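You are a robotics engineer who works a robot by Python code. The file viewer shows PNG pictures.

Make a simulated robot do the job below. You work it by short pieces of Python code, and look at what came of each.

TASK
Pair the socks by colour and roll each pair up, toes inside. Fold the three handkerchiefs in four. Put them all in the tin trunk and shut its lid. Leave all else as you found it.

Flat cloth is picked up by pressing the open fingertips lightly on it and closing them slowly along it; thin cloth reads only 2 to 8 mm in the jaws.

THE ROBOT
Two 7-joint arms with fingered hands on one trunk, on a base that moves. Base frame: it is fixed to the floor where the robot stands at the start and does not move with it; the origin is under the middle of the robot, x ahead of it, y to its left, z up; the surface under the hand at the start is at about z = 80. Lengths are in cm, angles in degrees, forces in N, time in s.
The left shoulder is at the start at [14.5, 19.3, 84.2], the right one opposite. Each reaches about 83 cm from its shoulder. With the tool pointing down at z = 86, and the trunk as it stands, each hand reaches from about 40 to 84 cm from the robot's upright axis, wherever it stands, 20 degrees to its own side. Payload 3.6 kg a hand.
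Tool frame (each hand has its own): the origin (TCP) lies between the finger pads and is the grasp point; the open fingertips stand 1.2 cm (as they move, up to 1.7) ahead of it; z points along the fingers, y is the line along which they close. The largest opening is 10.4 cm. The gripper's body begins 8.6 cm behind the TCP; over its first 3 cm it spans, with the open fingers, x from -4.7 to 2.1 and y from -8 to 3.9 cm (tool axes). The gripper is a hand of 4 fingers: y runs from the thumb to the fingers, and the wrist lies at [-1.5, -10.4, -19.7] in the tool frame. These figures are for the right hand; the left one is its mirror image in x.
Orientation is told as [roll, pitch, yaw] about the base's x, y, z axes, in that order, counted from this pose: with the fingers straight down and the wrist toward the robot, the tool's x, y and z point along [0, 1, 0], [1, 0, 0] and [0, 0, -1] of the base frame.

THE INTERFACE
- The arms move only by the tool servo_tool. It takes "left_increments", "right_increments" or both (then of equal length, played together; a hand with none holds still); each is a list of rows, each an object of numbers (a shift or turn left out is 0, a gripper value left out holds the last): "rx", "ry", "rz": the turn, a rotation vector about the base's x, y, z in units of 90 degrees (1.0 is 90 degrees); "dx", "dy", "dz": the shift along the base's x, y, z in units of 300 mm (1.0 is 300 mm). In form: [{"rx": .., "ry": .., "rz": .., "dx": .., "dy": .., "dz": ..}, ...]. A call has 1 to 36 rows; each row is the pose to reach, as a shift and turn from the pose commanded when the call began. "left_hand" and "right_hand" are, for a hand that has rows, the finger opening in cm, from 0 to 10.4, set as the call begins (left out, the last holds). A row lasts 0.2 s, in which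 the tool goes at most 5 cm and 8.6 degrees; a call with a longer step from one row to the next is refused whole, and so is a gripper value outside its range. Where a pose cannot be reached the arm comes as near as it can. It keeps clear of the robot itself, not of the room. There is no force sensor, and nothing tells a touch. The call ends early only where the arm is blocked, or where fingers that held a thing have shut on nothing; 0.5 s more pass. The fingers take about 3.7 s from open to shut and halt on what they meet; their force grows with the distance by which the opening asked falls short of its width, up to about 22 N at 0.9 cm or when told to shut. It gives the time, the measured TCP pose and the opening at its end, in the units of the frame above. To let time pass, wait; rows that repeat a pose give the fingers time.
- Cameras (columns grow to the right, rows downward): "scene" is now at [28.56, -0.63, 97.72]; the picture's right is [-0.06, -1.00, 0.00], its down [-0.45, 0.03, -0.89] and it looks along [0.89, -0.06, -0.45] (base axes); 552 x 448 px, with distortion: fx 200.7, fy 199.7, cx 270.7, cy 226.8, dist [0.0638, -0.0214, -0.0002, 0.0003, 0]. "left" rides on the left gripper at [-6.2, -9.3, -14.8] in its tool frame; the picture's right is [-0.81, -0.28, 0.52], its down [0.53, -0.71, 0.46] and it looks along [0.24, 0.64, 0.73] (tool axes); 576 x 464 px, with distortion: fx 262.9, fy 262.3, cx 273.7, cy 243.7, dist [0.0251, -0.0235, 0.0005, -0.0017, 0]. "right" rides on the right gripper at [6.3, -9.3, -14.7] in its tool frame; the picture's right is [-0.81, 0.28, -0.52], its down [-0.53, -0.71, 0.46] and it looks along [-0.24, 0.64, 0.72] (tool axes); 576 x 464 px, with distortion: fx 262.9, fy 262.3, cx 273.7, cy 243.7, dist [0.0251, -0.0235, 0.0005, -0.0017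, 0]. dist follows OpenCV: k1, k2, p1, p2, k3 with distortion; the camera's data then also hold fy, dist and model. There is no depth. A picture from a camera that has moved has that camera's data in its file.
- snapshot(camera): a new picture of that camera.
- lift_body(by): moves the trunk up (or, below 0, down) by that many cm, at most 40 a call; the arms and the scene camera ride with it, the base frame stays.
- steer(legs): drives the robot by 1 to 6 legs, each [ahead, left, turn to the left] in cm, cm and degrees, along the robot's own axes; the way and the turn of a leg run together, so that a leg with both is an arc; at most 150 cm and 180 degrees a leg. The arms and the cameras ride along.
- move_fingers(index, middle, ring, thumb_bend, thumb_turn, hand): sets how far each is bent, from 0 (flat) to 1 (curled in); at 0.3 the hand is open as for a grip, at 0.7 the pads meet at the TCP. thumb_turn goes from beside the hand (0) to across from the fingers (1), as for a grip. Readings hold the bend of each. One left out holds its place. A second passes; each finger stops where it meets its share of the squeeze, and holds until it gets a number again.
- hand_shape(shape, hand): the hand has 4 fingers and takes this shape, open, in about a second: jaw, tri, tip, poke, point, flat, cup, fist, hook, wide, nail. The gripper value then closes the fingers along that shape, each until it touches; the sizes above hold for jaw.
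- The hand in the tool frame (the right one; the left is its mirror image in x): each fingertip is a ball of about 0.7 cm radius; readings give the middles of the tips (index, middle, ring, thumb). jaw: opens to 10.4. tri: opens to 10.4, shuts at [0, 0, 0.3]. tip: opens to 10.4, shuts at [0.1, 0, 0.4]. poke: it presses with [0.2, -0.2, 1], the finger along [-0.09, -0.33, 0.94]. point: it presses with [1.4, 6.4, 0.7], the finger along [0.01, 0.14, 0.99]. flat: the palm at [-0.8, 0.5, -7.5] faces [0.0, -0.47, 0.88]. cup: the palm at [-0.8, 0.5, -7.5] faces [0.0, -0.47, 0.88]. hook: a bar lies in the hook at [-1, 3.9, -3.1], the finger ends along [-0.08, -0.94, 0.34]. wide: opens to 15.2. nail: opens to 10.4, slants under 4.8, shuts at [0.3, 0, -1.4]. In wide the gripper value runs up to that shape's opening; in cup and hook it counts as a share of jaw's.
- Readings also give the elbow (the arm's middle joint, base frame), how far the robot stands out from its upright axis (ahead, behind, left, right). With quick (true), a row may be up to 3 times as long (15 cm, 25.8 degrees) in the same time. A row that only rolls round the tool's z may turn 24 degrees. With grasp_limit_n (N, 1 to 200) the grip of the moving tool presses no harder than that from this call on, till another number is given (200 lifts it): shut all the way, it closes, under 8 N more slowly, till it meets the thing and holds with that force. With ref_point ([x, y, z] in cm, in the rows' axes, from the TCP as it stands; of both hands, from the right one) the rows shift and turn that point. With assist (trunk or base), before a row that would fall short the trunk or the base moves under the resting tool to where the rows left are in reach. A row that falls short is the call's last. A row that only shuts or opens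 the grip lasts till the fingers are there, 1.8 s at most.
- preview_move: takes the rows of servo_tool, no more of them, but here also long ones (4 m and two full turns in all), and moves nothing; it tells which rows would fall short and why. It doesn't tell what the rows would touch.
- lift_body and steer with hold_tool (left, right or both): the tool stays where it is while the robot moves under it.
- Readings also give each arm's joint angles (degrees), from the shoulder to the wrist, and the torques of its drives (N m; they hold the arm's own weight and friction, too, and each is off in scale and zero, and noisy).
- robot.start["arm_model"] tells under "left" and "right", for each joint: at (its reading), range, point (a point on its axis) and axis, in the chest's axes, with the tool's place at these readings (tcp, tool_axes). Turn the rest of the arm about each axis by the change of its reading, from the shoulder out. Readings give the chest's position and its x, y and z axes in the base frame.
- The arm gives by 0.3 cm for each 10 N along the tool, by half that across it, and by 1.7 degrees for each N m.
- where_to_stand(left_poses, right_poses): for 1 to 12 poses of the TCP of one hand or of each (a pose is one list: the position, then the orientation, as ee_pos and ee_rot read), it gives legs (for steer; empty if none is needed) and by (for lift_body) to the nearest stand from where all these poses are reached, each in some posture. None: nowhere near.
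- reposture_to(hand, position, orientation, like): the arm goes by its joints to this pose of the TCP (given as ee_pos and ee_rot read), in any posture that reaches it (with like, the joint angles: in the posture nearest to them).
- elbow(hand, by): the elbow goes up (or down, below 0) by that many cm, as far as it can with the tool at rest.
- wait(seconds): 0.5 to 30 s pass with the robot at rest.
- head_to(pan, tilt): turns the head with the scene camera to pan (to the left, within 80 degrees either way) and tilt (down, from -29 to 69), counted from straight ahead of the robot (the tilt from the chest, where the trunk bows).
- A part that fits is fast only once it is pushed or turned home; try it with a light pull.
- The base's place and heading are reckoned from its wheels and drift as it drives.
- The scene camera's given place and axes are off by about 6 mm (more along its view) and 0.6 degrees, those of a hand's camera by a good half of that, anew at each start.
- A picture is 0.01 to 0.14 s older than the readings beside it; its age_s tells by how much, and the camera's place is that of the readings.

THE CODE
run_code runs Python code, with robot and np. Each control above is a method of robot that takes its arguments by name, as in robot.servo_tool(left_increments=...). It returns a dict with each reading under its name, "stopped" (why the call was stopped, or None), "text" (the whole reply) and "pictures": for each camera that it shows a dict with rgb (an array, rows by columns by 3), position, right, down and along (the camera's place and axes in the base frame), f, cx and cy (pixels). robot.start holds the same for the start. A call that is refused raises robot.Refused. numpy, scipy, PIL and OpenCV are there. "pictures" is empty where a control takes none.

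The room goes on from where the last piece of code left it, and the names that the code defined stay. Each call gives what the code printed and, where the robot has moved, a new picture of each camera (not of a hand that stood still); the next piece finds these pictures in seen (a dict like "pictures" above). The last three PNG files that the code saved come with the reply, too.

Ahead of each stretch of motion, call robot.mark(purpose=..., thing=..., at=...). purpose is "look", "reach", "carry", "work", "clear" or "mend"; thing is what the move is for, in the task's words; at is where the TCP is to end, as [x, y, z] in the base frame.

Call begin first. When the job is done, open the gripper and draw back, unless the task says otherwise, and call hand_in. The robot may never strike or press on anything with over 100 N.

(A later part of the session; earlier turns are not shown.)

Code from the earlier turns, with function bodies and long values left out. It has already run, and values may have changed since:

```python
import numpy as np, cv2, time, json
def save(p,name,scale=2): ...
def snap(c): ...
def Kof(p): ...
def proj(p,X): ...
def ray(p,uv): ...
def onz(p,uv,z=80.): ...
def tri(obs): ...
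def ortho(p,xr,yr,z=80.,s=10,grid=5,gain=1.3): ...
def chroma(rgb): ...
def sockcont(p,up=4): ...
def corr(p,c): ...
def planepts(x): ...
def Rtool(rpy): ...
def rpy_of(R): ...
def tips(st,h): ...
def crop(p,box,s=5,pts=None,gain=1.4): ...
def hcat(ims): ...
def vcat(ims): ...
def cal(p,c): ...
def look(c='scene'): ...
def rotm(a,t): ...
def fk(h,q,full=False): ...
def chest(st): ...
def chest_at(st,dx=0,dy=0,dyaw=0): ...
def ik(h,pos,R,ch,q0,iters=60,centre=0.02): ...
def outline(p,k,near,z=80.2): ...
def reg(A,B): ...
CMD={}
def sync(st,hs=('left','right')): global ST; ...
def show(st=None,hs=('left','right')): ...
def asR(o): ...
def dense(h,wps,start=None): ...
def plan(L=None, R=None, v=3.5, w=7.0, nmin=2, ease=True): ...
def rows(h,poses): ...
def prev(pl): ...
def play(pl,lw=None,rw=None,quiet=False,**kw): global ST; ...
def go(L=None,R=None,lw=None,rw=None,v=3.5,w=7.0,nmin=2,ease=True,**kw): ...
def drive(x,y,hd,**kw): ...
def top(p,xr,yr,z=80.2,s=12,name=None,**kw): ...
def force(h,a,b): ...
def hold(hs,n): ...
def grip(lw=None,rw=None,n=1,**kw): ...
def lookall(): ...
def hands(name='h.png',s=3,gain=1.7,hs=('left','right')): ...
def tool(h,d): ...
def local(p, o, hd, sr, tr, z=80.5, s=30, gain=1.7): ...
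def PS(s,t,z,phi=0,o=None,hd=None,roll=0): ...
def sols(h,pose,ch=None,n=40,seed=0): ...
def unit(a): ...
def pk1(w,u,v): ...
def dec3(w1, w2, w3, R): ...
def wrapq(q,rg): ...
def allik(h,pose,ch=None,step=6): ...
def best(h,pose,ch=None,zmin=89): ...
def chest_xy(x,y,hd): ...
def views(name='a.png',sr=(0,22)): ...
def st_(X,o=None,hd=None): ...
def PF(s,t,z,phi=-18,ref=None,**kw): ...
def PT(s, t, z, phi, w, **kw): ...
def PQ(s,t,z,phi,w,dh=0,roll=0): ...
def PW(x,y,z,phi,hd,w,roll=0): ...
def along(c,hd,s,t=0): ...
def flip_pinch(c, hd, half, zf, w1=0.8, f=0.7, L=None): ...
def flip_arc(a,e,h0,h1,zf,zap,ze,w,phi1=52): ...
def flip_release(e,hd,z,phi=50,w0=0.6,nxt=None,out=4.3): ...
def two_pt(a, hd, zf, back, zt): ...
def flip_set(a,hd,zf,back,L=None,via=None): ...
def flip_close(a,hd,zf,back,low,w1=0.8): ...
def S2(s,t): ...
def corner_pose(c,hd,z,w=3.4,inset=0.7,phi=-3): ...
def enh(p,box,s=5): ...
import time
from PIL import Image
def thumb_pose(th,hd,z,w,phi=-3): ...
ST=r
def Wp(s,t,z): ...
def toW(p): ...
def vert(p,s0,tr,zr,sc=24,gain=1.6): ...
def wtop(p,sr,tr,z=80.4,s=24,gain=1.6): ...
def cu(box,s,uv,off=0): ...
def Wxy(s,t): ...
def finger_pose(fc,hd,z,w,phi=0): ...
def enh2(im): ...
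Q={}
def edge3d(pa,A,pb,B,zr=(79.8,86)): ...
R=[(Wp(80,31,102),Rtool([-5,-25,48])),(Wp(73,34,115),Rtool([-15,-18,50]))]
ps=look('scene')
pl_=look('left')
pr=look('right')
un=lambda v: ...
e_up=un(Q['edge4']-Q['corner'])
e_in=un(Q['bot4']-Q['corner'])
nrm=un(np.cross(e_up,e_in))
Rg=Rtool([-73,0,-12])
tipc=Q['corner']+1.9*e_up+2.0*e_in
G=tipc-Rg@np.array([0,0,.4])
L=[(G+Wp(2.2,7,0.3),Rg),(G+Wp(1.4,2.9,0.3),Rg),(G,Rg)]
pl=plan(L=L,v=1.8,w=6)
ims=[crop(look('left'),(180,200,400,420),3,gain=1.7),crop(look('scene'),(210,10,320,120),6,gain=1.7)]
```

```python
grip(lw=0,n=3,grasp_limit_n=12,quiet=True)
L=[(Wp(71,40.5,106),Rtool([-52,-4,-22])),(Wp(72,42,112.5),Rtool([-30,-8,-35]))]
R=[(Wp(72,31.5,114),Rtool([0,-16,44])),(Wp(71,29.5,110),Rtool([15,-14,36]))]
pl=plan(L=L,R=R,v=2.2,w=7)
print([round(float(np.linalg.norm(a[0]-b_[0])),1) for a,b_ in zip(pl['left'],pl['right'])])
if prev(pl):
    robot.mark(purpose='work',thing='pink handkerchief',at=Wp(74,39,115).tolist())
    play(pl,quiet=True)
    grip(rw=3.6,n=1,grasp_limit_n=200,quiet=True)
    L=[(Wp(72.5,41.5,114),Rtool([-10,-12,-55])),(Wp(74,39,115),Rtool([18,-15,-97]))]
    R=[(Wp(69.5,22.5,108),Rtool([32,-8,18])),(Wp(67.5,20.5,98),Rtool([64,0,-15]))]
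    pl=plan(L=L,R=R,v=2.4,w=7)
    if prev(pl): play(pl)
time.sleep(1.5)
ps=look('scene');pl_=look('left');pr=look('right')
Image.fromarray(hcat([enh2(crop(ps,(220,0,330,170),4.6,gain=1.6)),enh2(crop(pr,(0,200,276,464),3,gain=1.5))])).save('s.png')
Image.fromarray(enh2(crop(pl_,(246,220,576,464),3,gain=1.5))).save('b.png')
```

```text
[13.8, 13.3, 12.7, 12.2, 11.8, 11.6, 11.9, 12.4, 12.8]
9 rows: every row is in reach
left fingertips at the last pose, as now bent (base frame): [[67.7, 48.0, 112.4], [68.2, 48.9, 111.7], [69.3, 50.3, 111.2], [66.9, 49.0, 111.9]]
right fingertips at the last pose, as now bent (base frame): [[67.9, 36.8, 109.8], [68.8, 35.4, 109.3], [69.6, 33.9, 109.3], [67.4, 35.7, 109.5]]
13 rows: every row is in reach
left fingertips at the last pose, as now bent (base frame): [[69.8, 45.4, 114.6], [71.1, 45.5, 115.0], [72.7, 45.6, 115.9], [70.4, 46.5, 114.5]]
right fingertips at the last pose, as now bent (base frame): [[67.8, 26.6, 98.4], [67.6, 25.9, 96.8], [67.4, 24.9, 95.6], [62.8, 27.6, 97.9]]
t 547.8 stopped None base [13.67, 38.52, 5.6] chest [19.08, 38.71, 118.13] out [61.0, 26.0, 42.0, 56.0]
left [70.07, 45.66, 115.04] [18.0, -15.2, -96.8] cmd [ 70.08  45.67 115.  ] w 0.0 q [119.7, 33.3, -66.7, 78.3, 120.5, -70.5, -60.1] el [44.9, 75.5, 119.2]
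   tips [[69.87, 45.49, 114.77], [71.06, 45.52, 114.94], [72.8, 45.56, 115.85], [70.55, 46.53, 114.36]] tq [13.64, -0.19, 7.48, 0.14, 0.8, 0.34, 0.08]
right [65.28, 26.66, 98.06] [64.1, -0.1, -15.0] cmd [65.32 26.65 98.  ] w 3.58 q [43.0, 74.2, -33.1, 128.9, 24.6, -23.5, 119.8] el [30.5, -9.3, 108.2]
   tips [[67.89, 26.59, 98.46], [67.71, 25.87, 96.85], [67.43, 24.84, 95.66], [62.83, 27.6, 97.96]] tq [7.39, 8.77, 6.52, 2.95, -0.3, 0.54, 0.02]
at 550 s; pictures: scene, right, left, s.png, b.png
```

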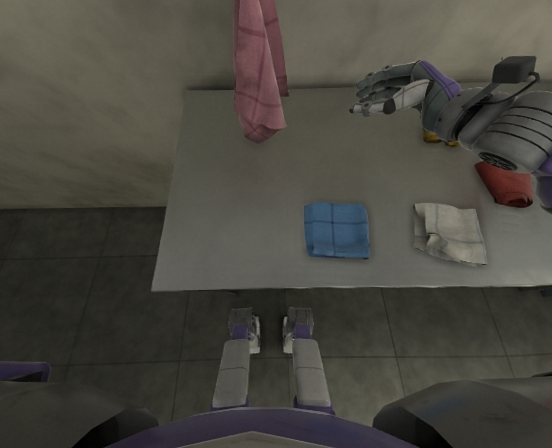

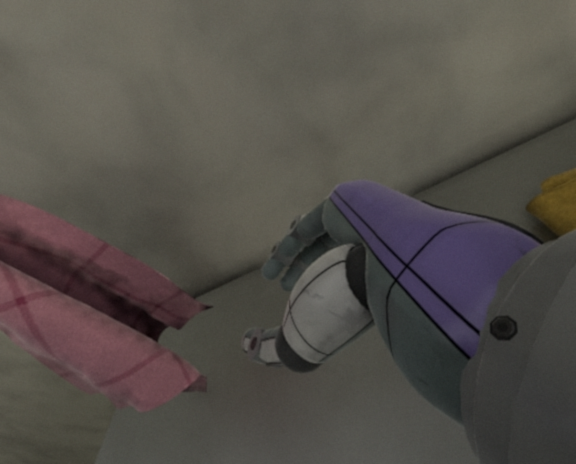

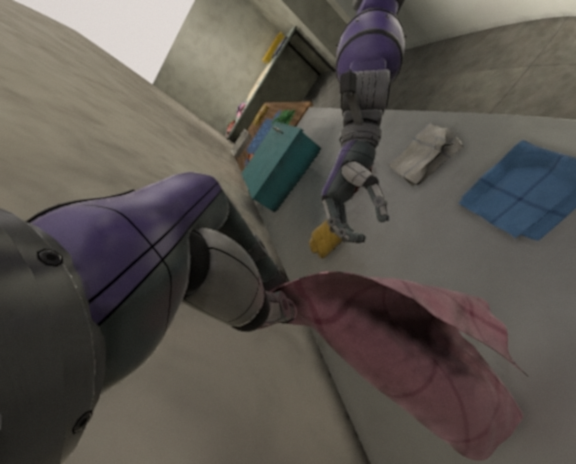

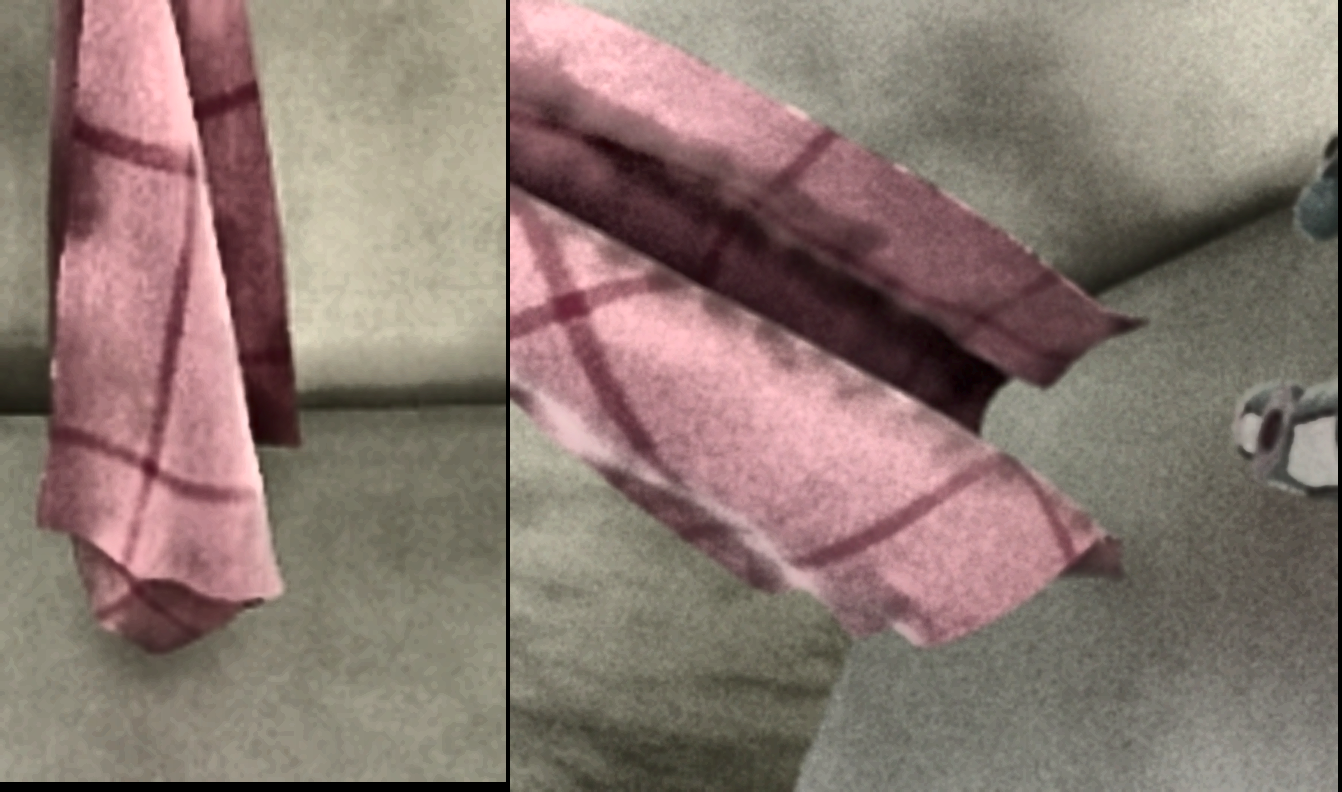

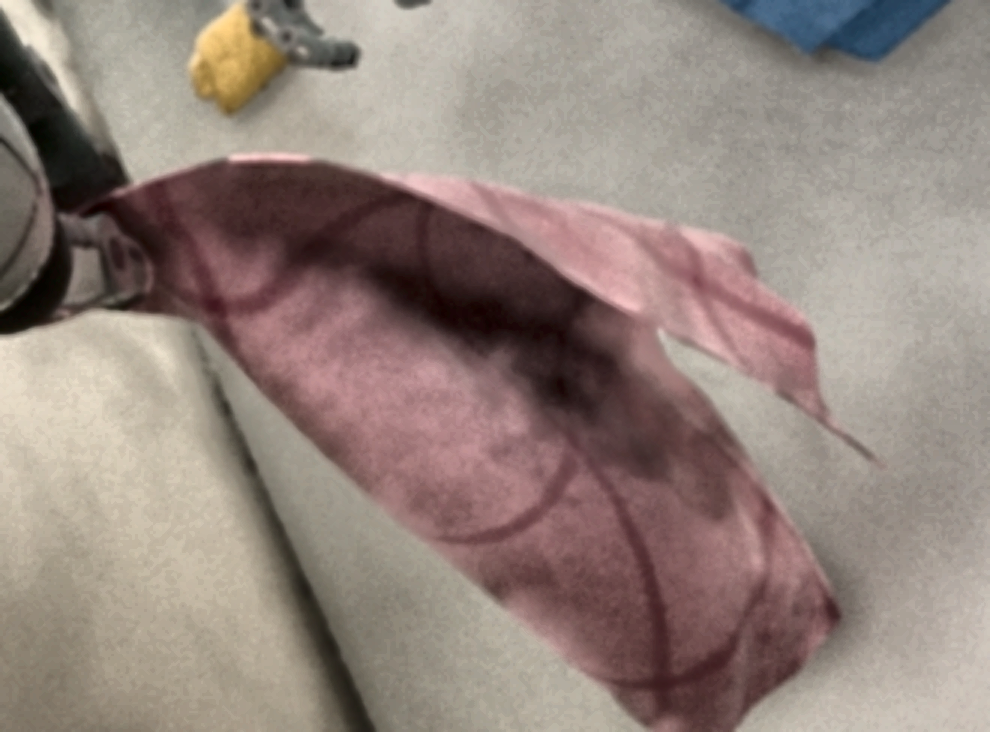

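```python
for nm,a,b in [('corner',(40,525),(885,465)),('bot4',(128,575),(822,385)),('cross',(150,468),(700,280)),('fold',(283,592),(745,245))]:
    X,e=tri([(ps,cu((220,0),4.6,a)),(pl_,cu((246,220),3,b))]);Q[nm]=X;print(nm,toW(X).round(1),np.round(e,2),'dist',np.linalg.norm(X-CMD['left'][0]).round(1))
```

```text
corner [67.5 44.5 95. ] [0.13 0.13] dist 21.7
bot4 [67.1 41.2 92.7] [0.09 0.09] dist 23.4
cross [66.8 39.6 98.1] [0.08 0.08] dist 18.4
fold [65.5 35.4 92.4] [1.3 1.3] dist 24.5
at 550 s; pictures: none, as the robot has not moved
```

```python
L=[(Wp(74,39.5,115),Rtool([12,-18,-30])),(Wp(74,40,115),Rtool([6,-20,42]))]
pl=plan(L=L,v=2,w=7)
if prev(pl):
    robot.mark(purpose='work',thing='pink handkerchief',at=L[-1][0].tolist())
    play(pl)
time.sleep(1.5)
ps=look('scene');pl_=look('left');pr=look('right')
Image.fromarray(hcat([enh2(crop(ps,(220,0,330,170),4.6,gain=1.6)),enh2(crop(pr,(0,200,276,464),3,gain=1.5))])).save('s.png')
Image.fromarray(enh2(crop(pl_,(246,220,576,464),3,gain=1.5))).save('b.png')
```

```text
22 rows: every row is in reach
left fingertips at the last pose, as now bent (base frame): [[70.3, 46.6, 114.8], [69.3, 47.5, 114.8], [68.0, 48.7, 115.3], [69.1, 46.2, 114.3]]
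t 557.7 stopped None base [13.67, 38.52, 5.6] chest [19.05, 38.69, 118.1] out [59.0, 26.0, 26.0, 56.0]
left [69.88, 46.65, 115.1] [6.1, -20.1, 41.9] cmd [ 69.99  46.66 115.  ] w 0.0 q [148.2, 6.5, -103.4, 88.5, 69.1, -109.2, 105.9] el [46.1, 61.4, 132.4]
   tips [[70.24, 46.68, 114.77], [69.14, 47.41, 114.85], [67.92, 48.7, 115.35], [69.09, 46.13, 114.31]] tq [11.82, 2.94, 5.78, -2.03, -1.26, -0.33, -0.05]
at 559 s; pictures: scene, left, s.png, b.png
```

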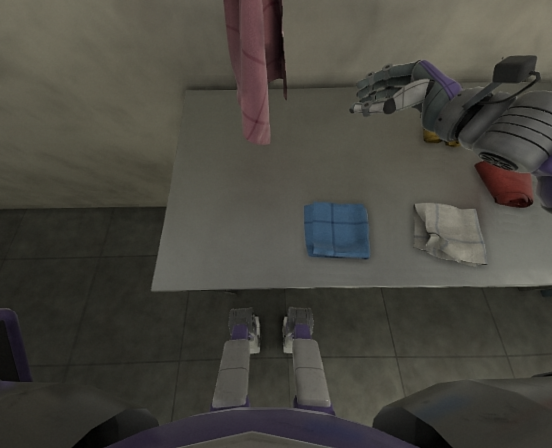

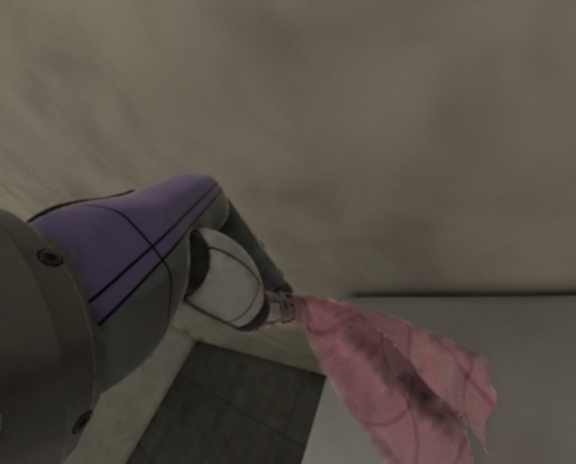

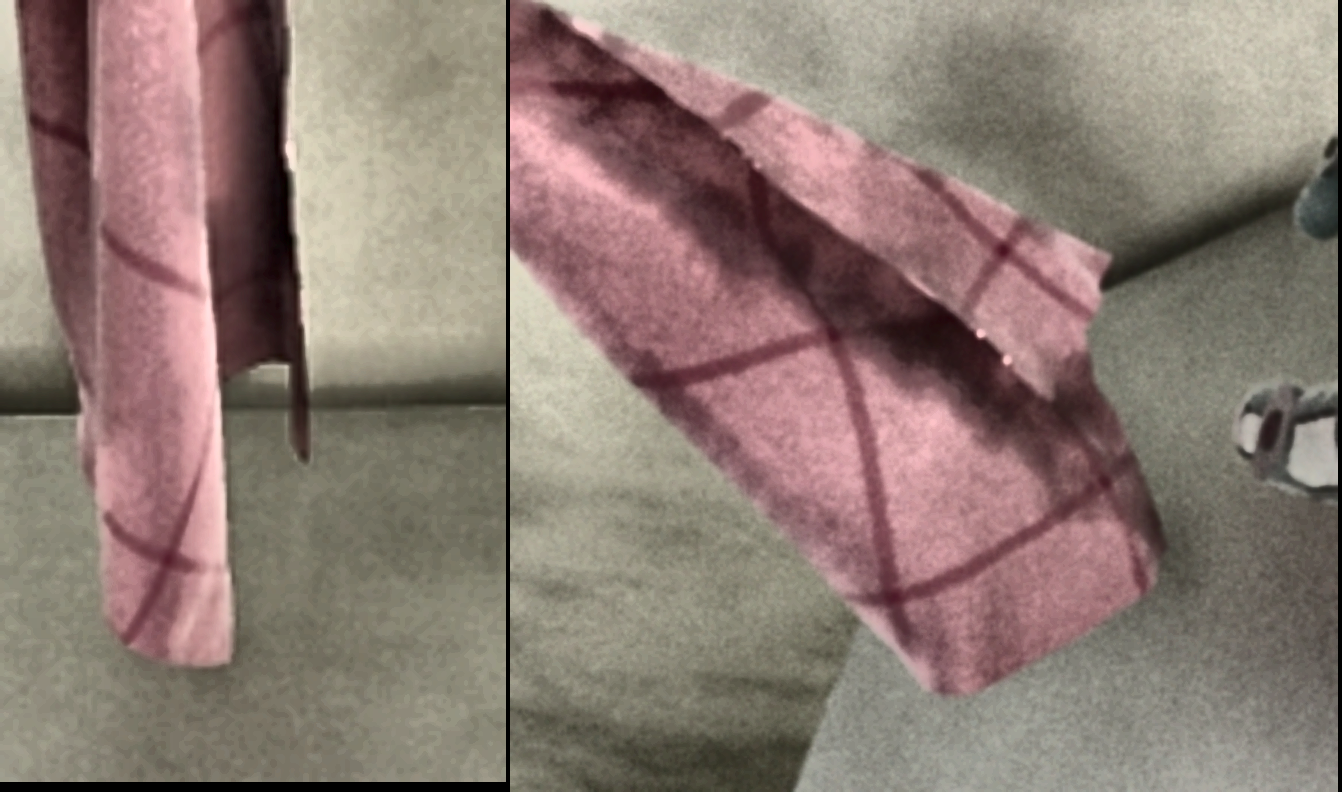

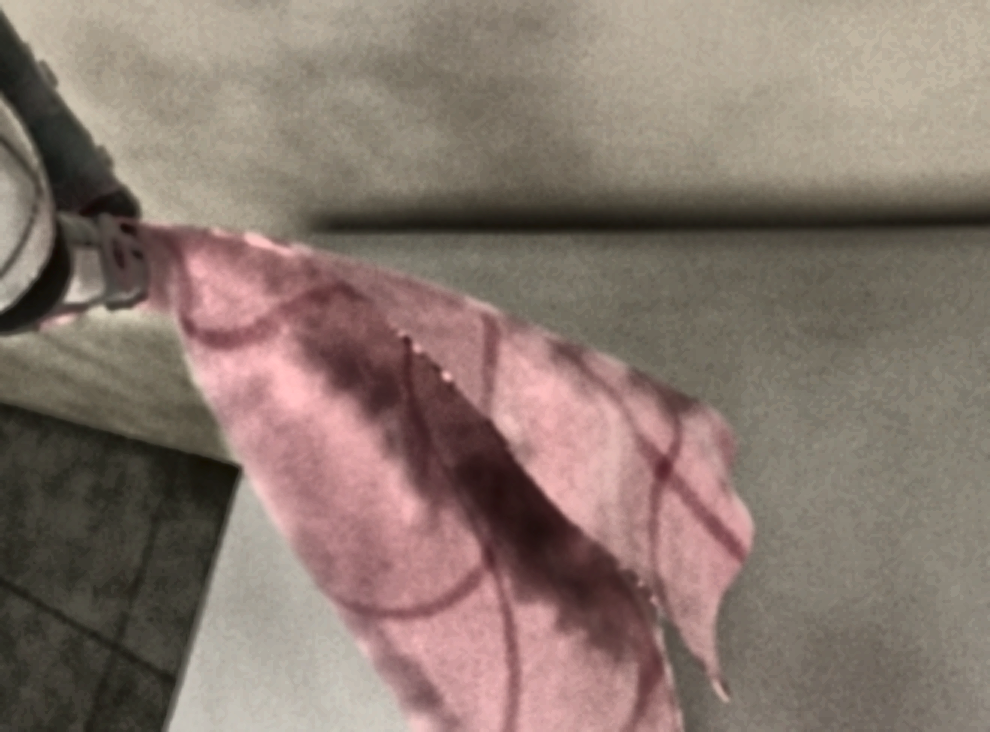

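```python
for nm,a,b,c_ in [('corner',(305,462),(725,700),(1050,400)),('cross',None,(665,467),(1003,250)),('edge4',None,(653,600),(968,310)),('bot4',None,(742,557),(1092,317)),('edge13',None,(487,412),(722,125))]:
    obs=[(pl_,cu((246,220),3,b)),(pr,cu((0,200),3,c_,510))]+([(ps,cu((220,0),4.6,a))] if a else [])
    X,e=tri(obs);Q[nm]=X;print(nm,toW(X).round(1),np.round(e,2),'dist',np.linalg.norm(X-CMD['left'][0]).round(1))
e_up=un(Q['edge4']-Q['corner']);e_in=un(Q['bot4']-Q['corner']);nrm=un(np.cross(e_up,e_in))
print(toW(e_up).round(2),toW(e_in).round(2),toW(nrm).round(2))
X,e=tri([(ps,cu((220,0),4.6,(230,660))),(pr,cu((0,200),3,(1150,595),510))]);print(toW(X).round(1),e)
```

```text
corner [71.8 33.2 94.2] [0.03 0.11 0.08] dist 22.0
cross [76.7 34.2 97.4] [0.11 0.11] dist 18.7
edge4 [73.2 34.  97.9] [0.1 0.1] dist 18.1
bot4 [75.8 33.2 93.4] [0.03 0.03] dist 22.7
edge13 [ 74.1  34.8 106.7] [0.03 0.03] dist 9.8
[0.34 0.18 0.92] [ 0.98 -0.01 -0.2 ] [-0.03  0.98 -0.18]
[70.  36.6 84.2] [0.26 0.26]
at 559 s; pictures: none, as the robot has not moved
```

```python
Rg=Rtool([70,0,-46])
tipc=Q['corner']+1.9*e_up+2.1*e_in;G=tipc-Rg@np.array([0,0,.4]);print(toW(G))
R=[(G+Wp(-6.0,-2.2,1.0),Rg),(G+Wp(-3,-0.4,0.3),Rg),(G,Rg)]
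pl=plan(R=R,v=1.7,w=6)
if prev(pl):
    robot.mark(purpose='reach',thing='pink handkerchief',at=G.tolist())
    play(pl,rw=3.6)
ims=[crop(look('right'),(160,200,380,420),3,gain=1.7),crop(look('left'),(356,244,576,464),3,gain=1.7)]
Image.fromarray(hcat(ims)).save('h.png')
```

```text
[74.21622679 33.31617843 95.70276279]
13 rows: every row is in reach
right fingertips at the last pose, as now bent (base frame): [[72.9, 38.6, 96.1], [72.5, 38.2, 94.5], [71.8, 37.6, 93.2], [69.2, 42.1, 95.6]]
t 562.2 stopped None base [13.67, 38.52, 5.6] chest [19.06, 38.71, 118.14] out [60.0, 26.0, 26.0, 35.0]
right [70.85, 40.03, 95.71] [70.0, 0.0, -45.9] cmd [70.82 40.03 95.7 ] w 3.57 q [46.7, 19.8, -41.9, 120.7, -25.8, -68.8, 127.7] el [35.3, 12.1, 89.5]
   tips [[73.02, 38.6, 96.17], [72.62, 38.19, 94.49], [71.94, 37.55, 93.19], [69.24, 42.1, 95.65]] tq [9.68, -0.98, 2.81, 5.95, -0.68, 0.59, -0.07]
at 562 s; pictures: scene, right, h.png
```

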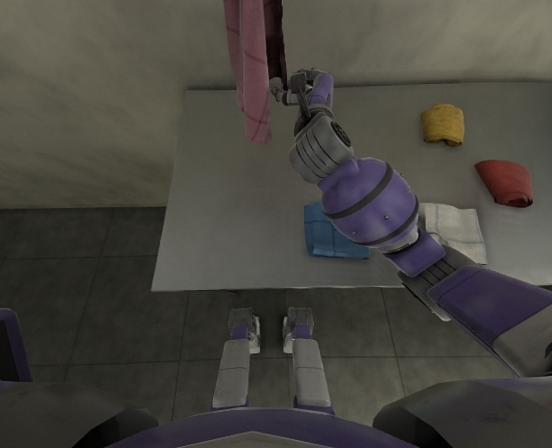

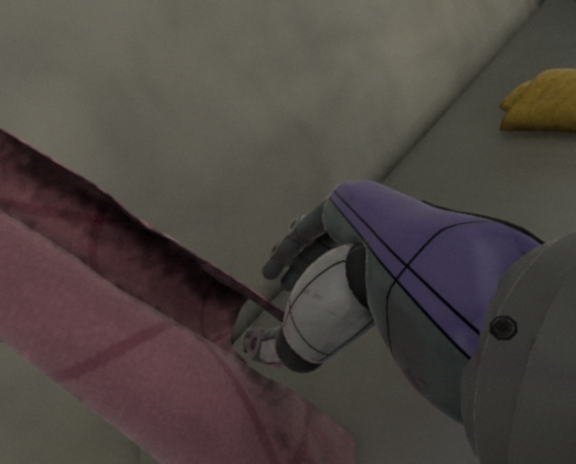

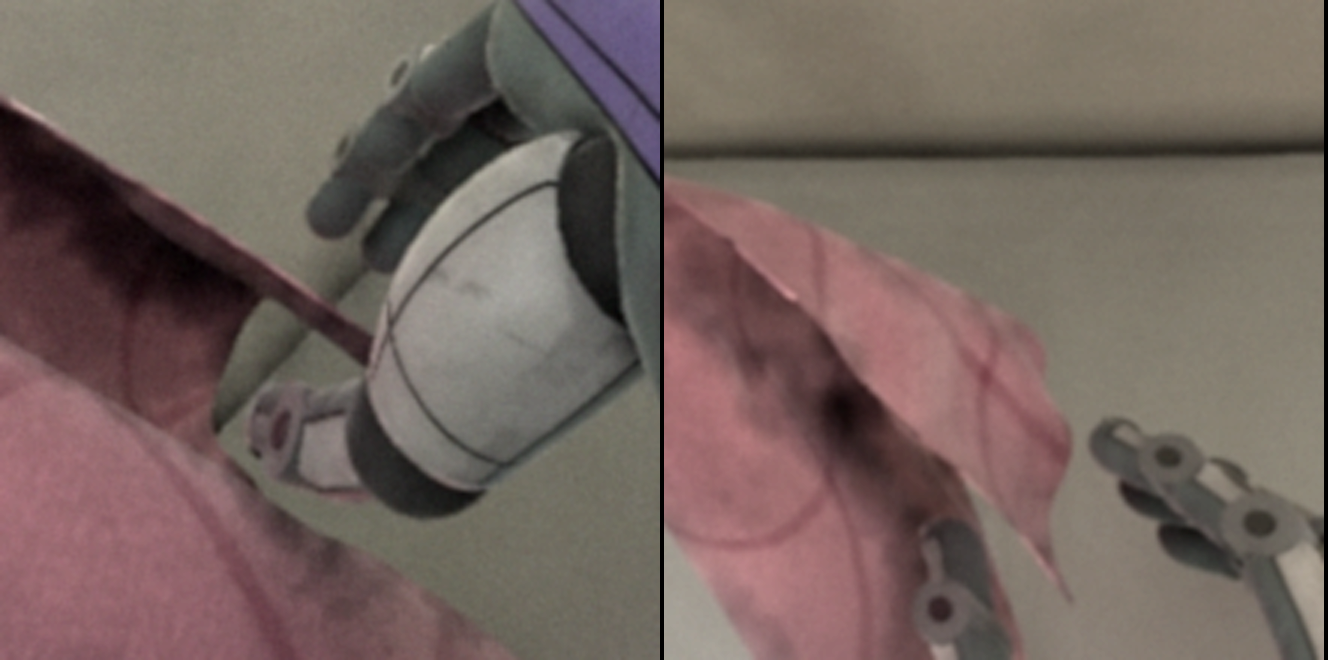

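```python
go(R=[(G+Wp(0.25,0.25,0),Rg)],rw=0,nmin=6,ease=False,grasp_limit_n=12,quiet=True)
grip(rw=0,n=1,quiet=True)
print('dist',np.linalg.norm(CMD['left'][0]-CMD['right'][0]),ST['right_width'])
L=[(Wp(71.5,44,112),Rtool([2,-10,24])),(Wp(68,46.7,107.8),Rtool([-4,0,5.3]))]
R=[(Wp(72,29,100),Rtool([38,0,-22])),(Wp(68,26.5,107.8),Rtool([4,0,5.3]))]
pl=plan(L=L,R=R,v=2.2,w=6.5)
print([round(float(np.linalg.norm(a[0]-b_[0])),1) for a,b_ in zip(pl['left'],pl['right'])])
if prev(pl):
    robot.mark(purpose='work',thing='pink handkerchief',at=R[-1][0].tolist())
    play(pl)
time.sleep(1)
Image.fromarray(enh2(crop(look('scene'),(160,0,380,200),4.5,gain=1.6))).save('s.png')
Image.fromarray(hcat([enh2(crop(look(c),b,1.8,gain=1.5)) for c,b in(('left',(200,140,576,464)),('right',(0,140,376,464)))])).save('b.png')
```

```text
dist 20.34686195724234 0.0
[20.2, 20.0, 19.8, 19.6, 19.5, 19.3, 19.2, 19.2, 19.1, 19.2, 19.3, 19.5, 19.8, 20.0, 20.2]
15 rows: every row is in reach
left fingertips at the last pose, as now bent (base frame): [[63.6, 52.5, 107.6], [63.2, 53.7, 107.5], [63.1, 55.6, 107.6], [62.2, 52.8, 107.4]]
right fingertips at the last pose, as now bent (base frame): [[65.1, 33.3, 107.6], [65.3, 31.6, 107.3], [65.3, 30.0, 107.5], [64.3, 32.5, 107.4]]
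t 569.4 stopped None base [13.67, 38.52, 5.6] chest [19.08, 38.71, 118.09] out [55.0, 26.0, 46.0, 44.0]
left [63.39, 52.83, 107.83] [-4.1, -0.2, 5.5] cmd [ 63.4   52.78 107.8 ] w 0.0 q [140.5, 45.4, -96.6, 119.4, 73.4, -77.3, 78.3] el [39.2, 80.3, 126.1]
   tips [[63.58, 52.56, 107.47], [63.28, 53.77, 107.41], [63.12, 55.66, 107.59], [62.24, 52.78, 107.39]] tq [10.52, -0.76, 7.07, -1.71, -0.77, 0.1, 0.08]
right [65.26, 32.65, 107.8] [3.9, 0.1, 5.5] cmd [ 65.26  32.67 107.8 ] w 0.0 q [103.2, 38.4, -51.5, 119.7, 57.6, -105.3, 65.0] el [49.8, 4.7, 112.4]
   tips [[65.32, 33.27, 107.47], [65.46, 31.58, 107.29], [65.35, 29.99, 107.54], [64.6, 32.49, 107.37]] tq [14.24, -0.38, 5.81, 0.89, -0.48, 0.27, 0.03]
at 571 s; pictures: scene, right, left, s.png, b.png
```

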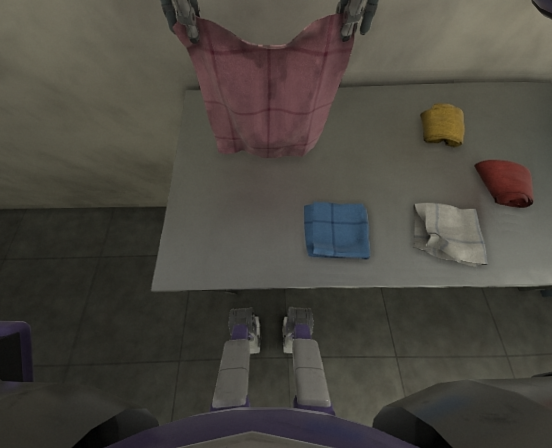

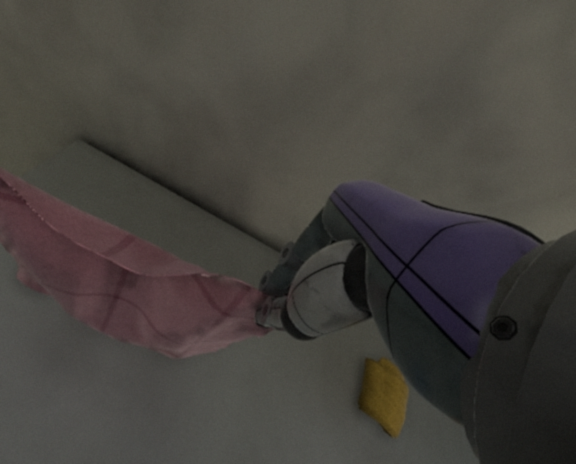

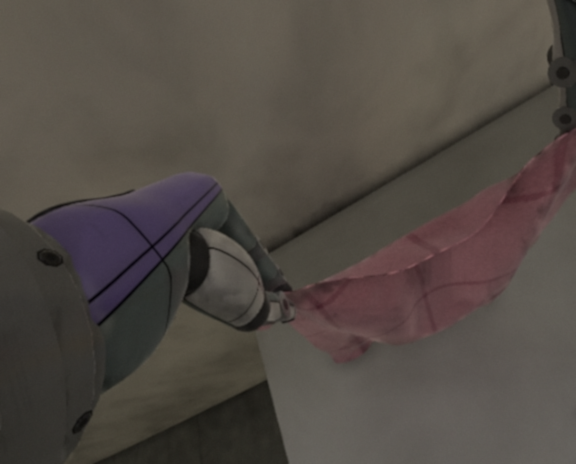

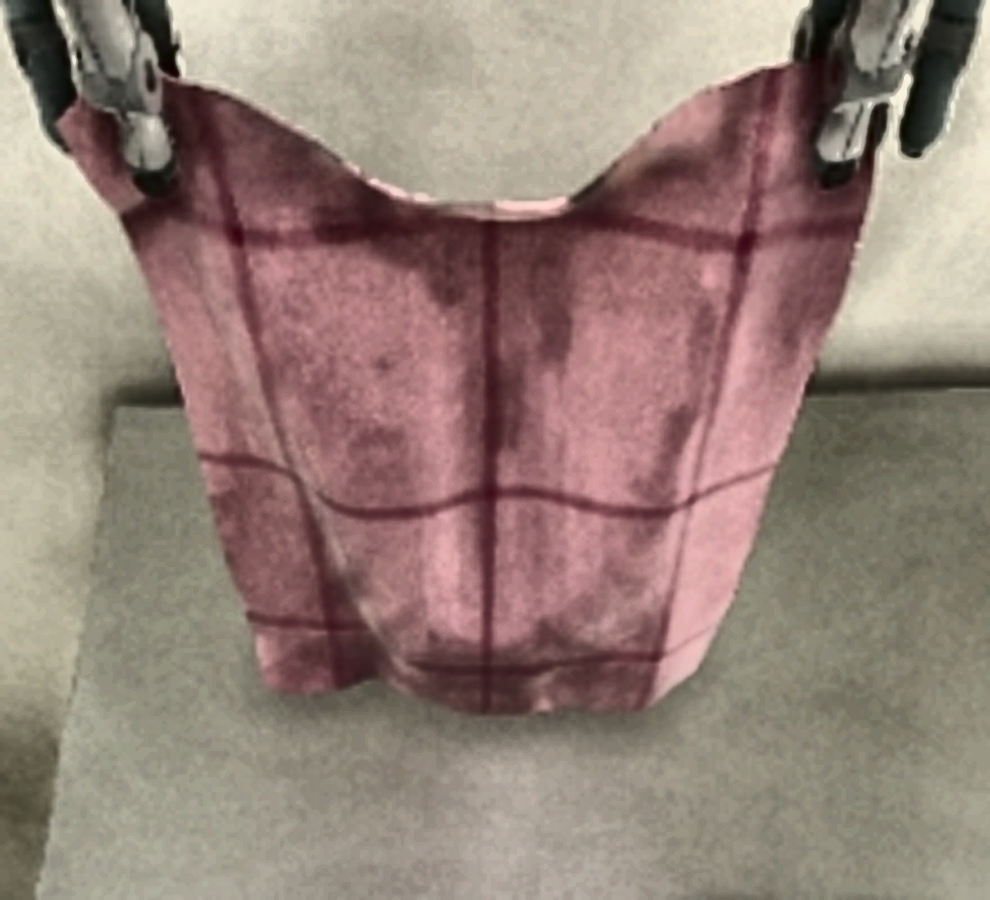

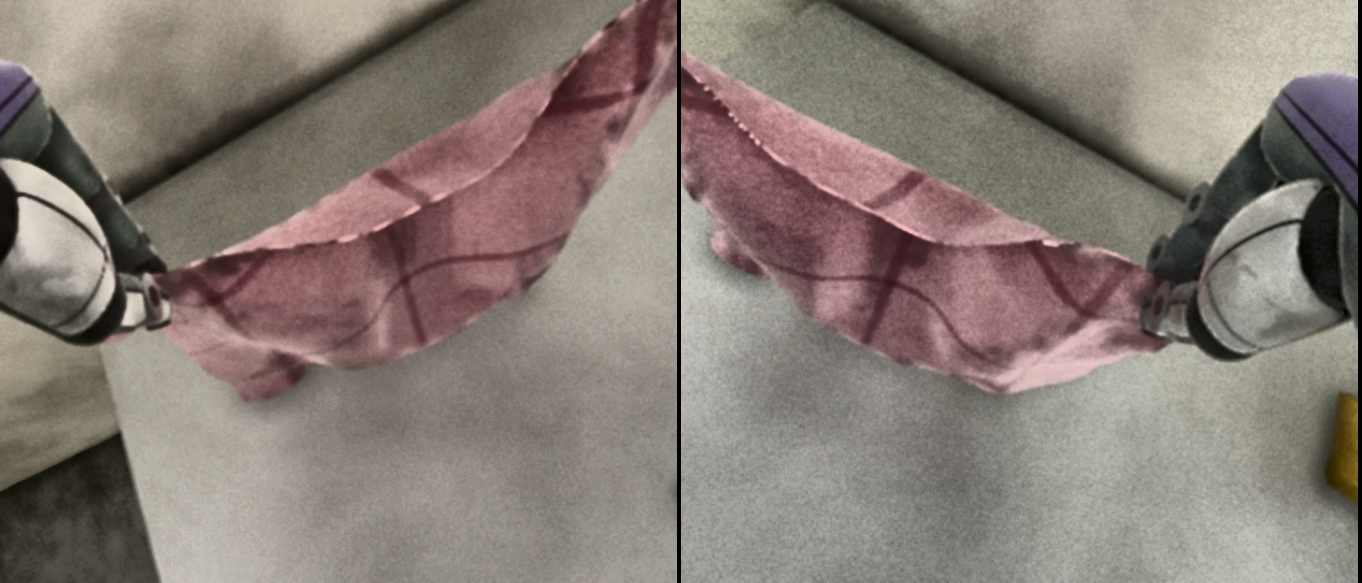

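```python
TL,TR=47.1,26.1
path=[(74,108.4,3),(80.5,107.8,5),(77.3,105.2,6),(72.3,102.2,8),(66.8,97.2,10),(62.3,92.4,12)]
L=[(Wp(s,TL,z),Rtool([-2,ph,5.3])) for s,z,ph in path];R=[(Wp(s,TR,z),Rtool([2,ph,5.3])) for s,z,ph in path]
pl=plan(L=L,R=R,v=1.9)
if prev(pl):
    robot.mark(purpose='work',thing='pink handkerchief',at=L[-1][0].tolist())
    play(pl)
Image.fromarray(hcat([enh2(crop(look(c),b,1.8,gain=1.5)) for c,b in(('left',(200,60,576,384)),('right',(0,60,376,384)))])).save('b.png')
Image.fromarray(hcat([wtop(look(c),(58,84),(20,54),s=20,gain=2) for c in('left','right')])).save('a.png')
```

```text
22 rows: every row is in reach
left fingertips at the last pose, as now bent (base frame): [[57.8, 52.4, 92.1], [57.5, 53.6, 92.0], [57.4, 55.4, 92.3], [56.5, 52.6, 92.3]]
right fingertips at the last pose, as now bent (base frame): [[59.5, 32.4, 92.0], [59.7, 30.7, 92.0], [59.7, 29.1, 92.2], [58.8, 31.5, 92.2]]
t 575.5 stopped None base [13.67, 38.52, 5.6] chest [19.05, 38.7, 118.22] out [51.0, 26.0, 46.0, 46.0]
left [57.68, 52.63, 92.47] [-2.0, 11.9, 5.5] cmd [57.68 52.65 92.4 ] w 0.0 q [126.1, 45.2, -106.6, 125.3, 63.2, -73.0, 86.7] el [40.7, 80.4, 120.0]
   tips [[57.79, 52.37, 92.07], [57.49, 53.57, 92.1], [57.38, 55.46, 92.33], [56.46, 52.59, 92.28]] tq [10.29, -0.26, 6.85, -0.19, -0.44, -0.03, -0.08]
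right [59.6, 31.75, 92.43] [2.1, 12.0, 5.6] cmd [59.62 31.74 92.4 ] w 0.0 q [87.9, 44.2, -62.8, 125.9, 52.0, -96.8, 70.6] el [46.1, 2.0, 106.4]
   tips [[59.59, 32.35, 92.06], [59.71, 30.65, 91.95], [59.66, 29.08, 92.29], [58.8, 31.6, 92.15]] tq [12.6, 1.78, 5.58, 2.18, -0.39, 0.13, 0.06]
at 576 s; pictures: scene, right, left, b.png, a.png
```

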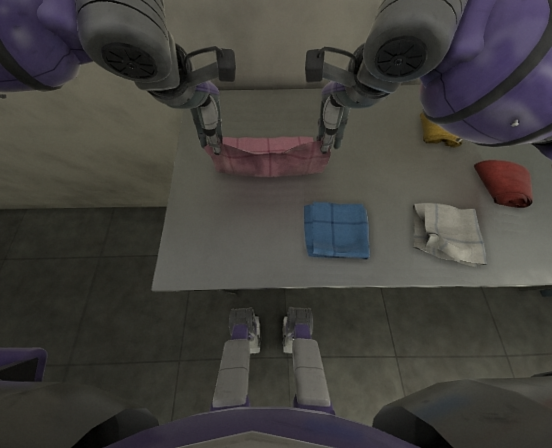

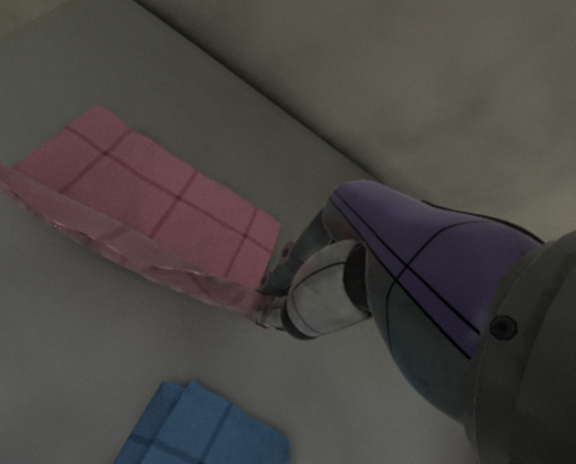

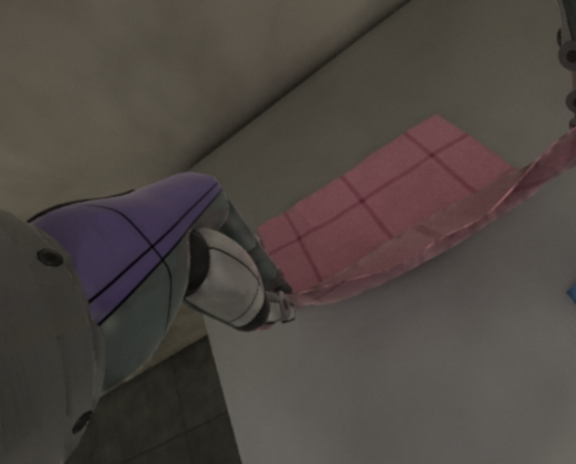

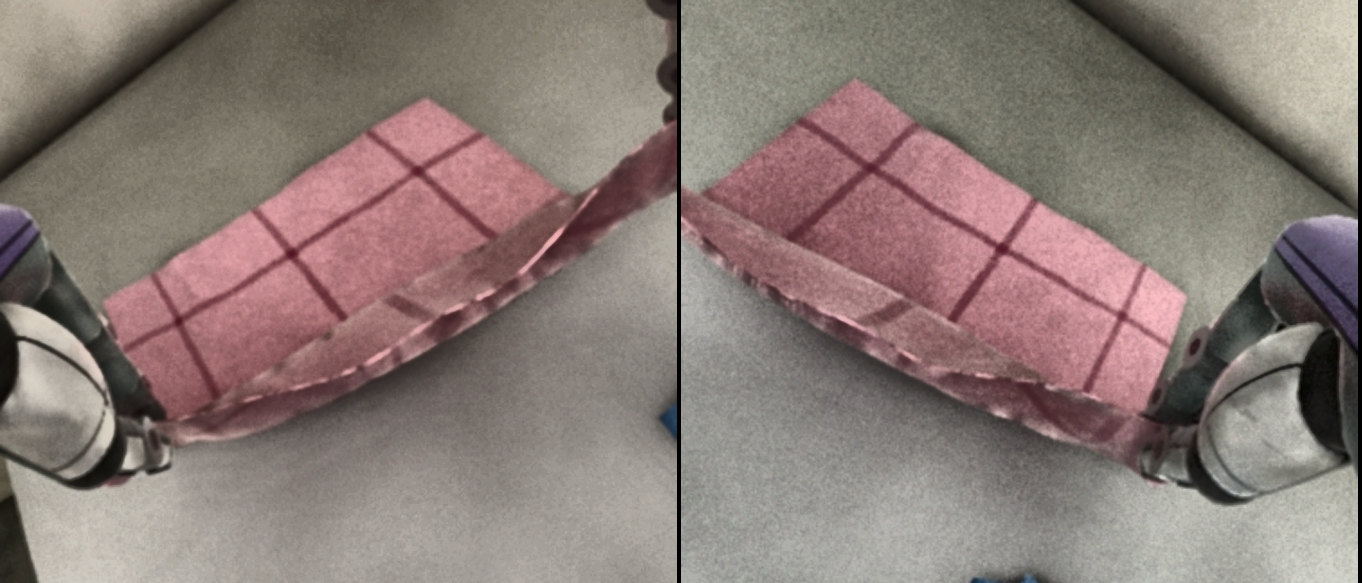

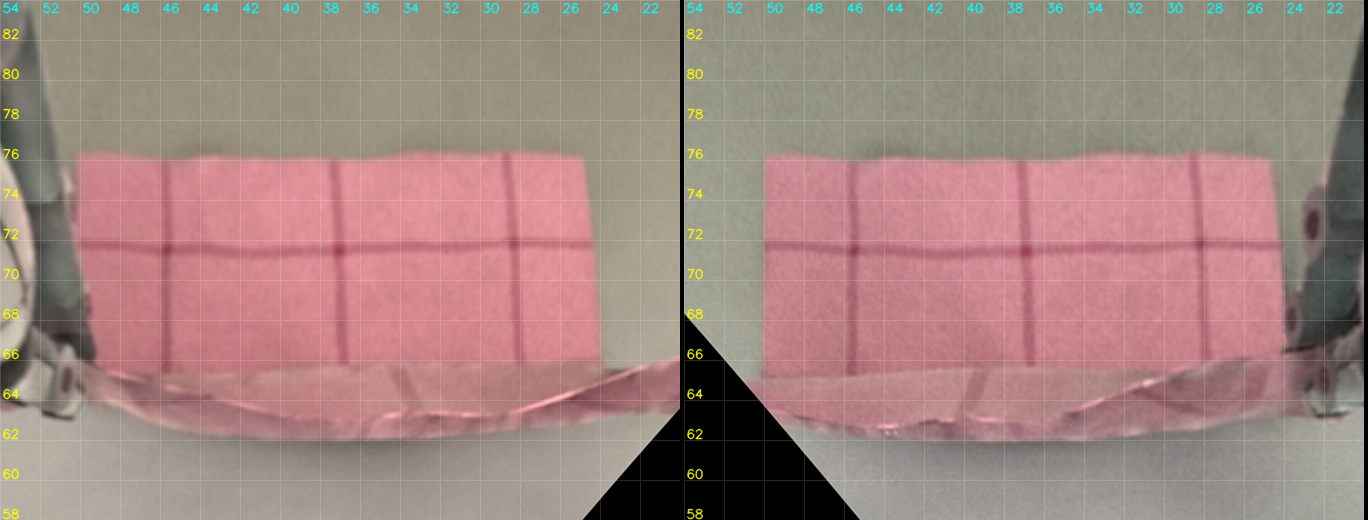

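```python
path=[(63.8,89.4,22,.3),(68.6,85.9,33,.8),(73.4,82.8,40,1)]
L=[(Wp(s,TL+0.45*k,z),Rtool([-1,ph,5.3])) for s,z,ph,k in path];R=[(Wp(s,TR+0.35*k,z),Rtool([1,ph,5.3])) for s,z,ph,k in path]
pl=plan(L=L,R=R,v=1.5)
if prev(pl):
    robot.mark(purpose='work',thing='pink handkerchief',at=L[-1][0].tolist())
    play(pl)
Image.fromarray(hcat([enh2(crop(look(c),b,1.8,gain=1.5)) for c,b in(('left',(200,140,576,464)),('right',(0,140,376,464)))])).save('b.png')
Image.fromarray(hcat([wtop(look(c),(58,82),(20,54),s=20,z=80.7,gain=2) for c in('left','right')])).save('a.png')
```

```text
13 rows: every row is in reach
left fingertips at the last pose, as now bent (base frame): [[68.6, 53.8, 82.5], [68.3, 55.1, 82.5], [68.4, 56.9, 82.8], [67.5, 54.1, 83.2]]
right fingertips at the last pose, as now bent (base frame): [[70.3, 33.7, 82.4], [70.5, 32.0, 82.4], [70.7, 30.4, 82.8], [69.8, 33.0, 83.0]]
t 578.8 stopped None base [13.67, 38.52, 5.6] chest [19.09, 38.72, 118.12] out [66.0, 26.0, 34.0, 34.0]
left [68.65, 54.13, 82.84] [-1.0, 40.1, 5.2] cmd [68.69 54.13 82.8 ] w 0.0 q [110.5, 19.3, -102.8, 56.4, 95.2, -75.5, 37.1] el [48.1, 68.6, 112.7]
   tips [[68.56, 53.85, 82.45], [68.31, 55.07, 82.57], [68.33, 56.96, 82.77], [67.49, 54.11, 83.25]] tq [14.96, 0.7, 5.33, -0.12, -0.05, -0.01, 0.03]
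right [70.64, 33.12, 82.8] [0.7, 39.9, 5.1] cmd [70.64 33.12 82.8 ] w 0.0 q [94.2, 18.2, -66.9, 57.1, 65.3, -91.9, 35.3] el [51.6, 15.3, 106.0]
   tips [[70.45, 33.7, 82.44], [70.53, 31.98, 82.38], [70.68, 30.44, 82.82], [69.8, 32.96, 82.94]] tq [18.99, -0.55, 4.5, 3.08, 0.02, 0.05, 0.04]
at 579 s; pictures: scene, right, left, b.png, a.png
```

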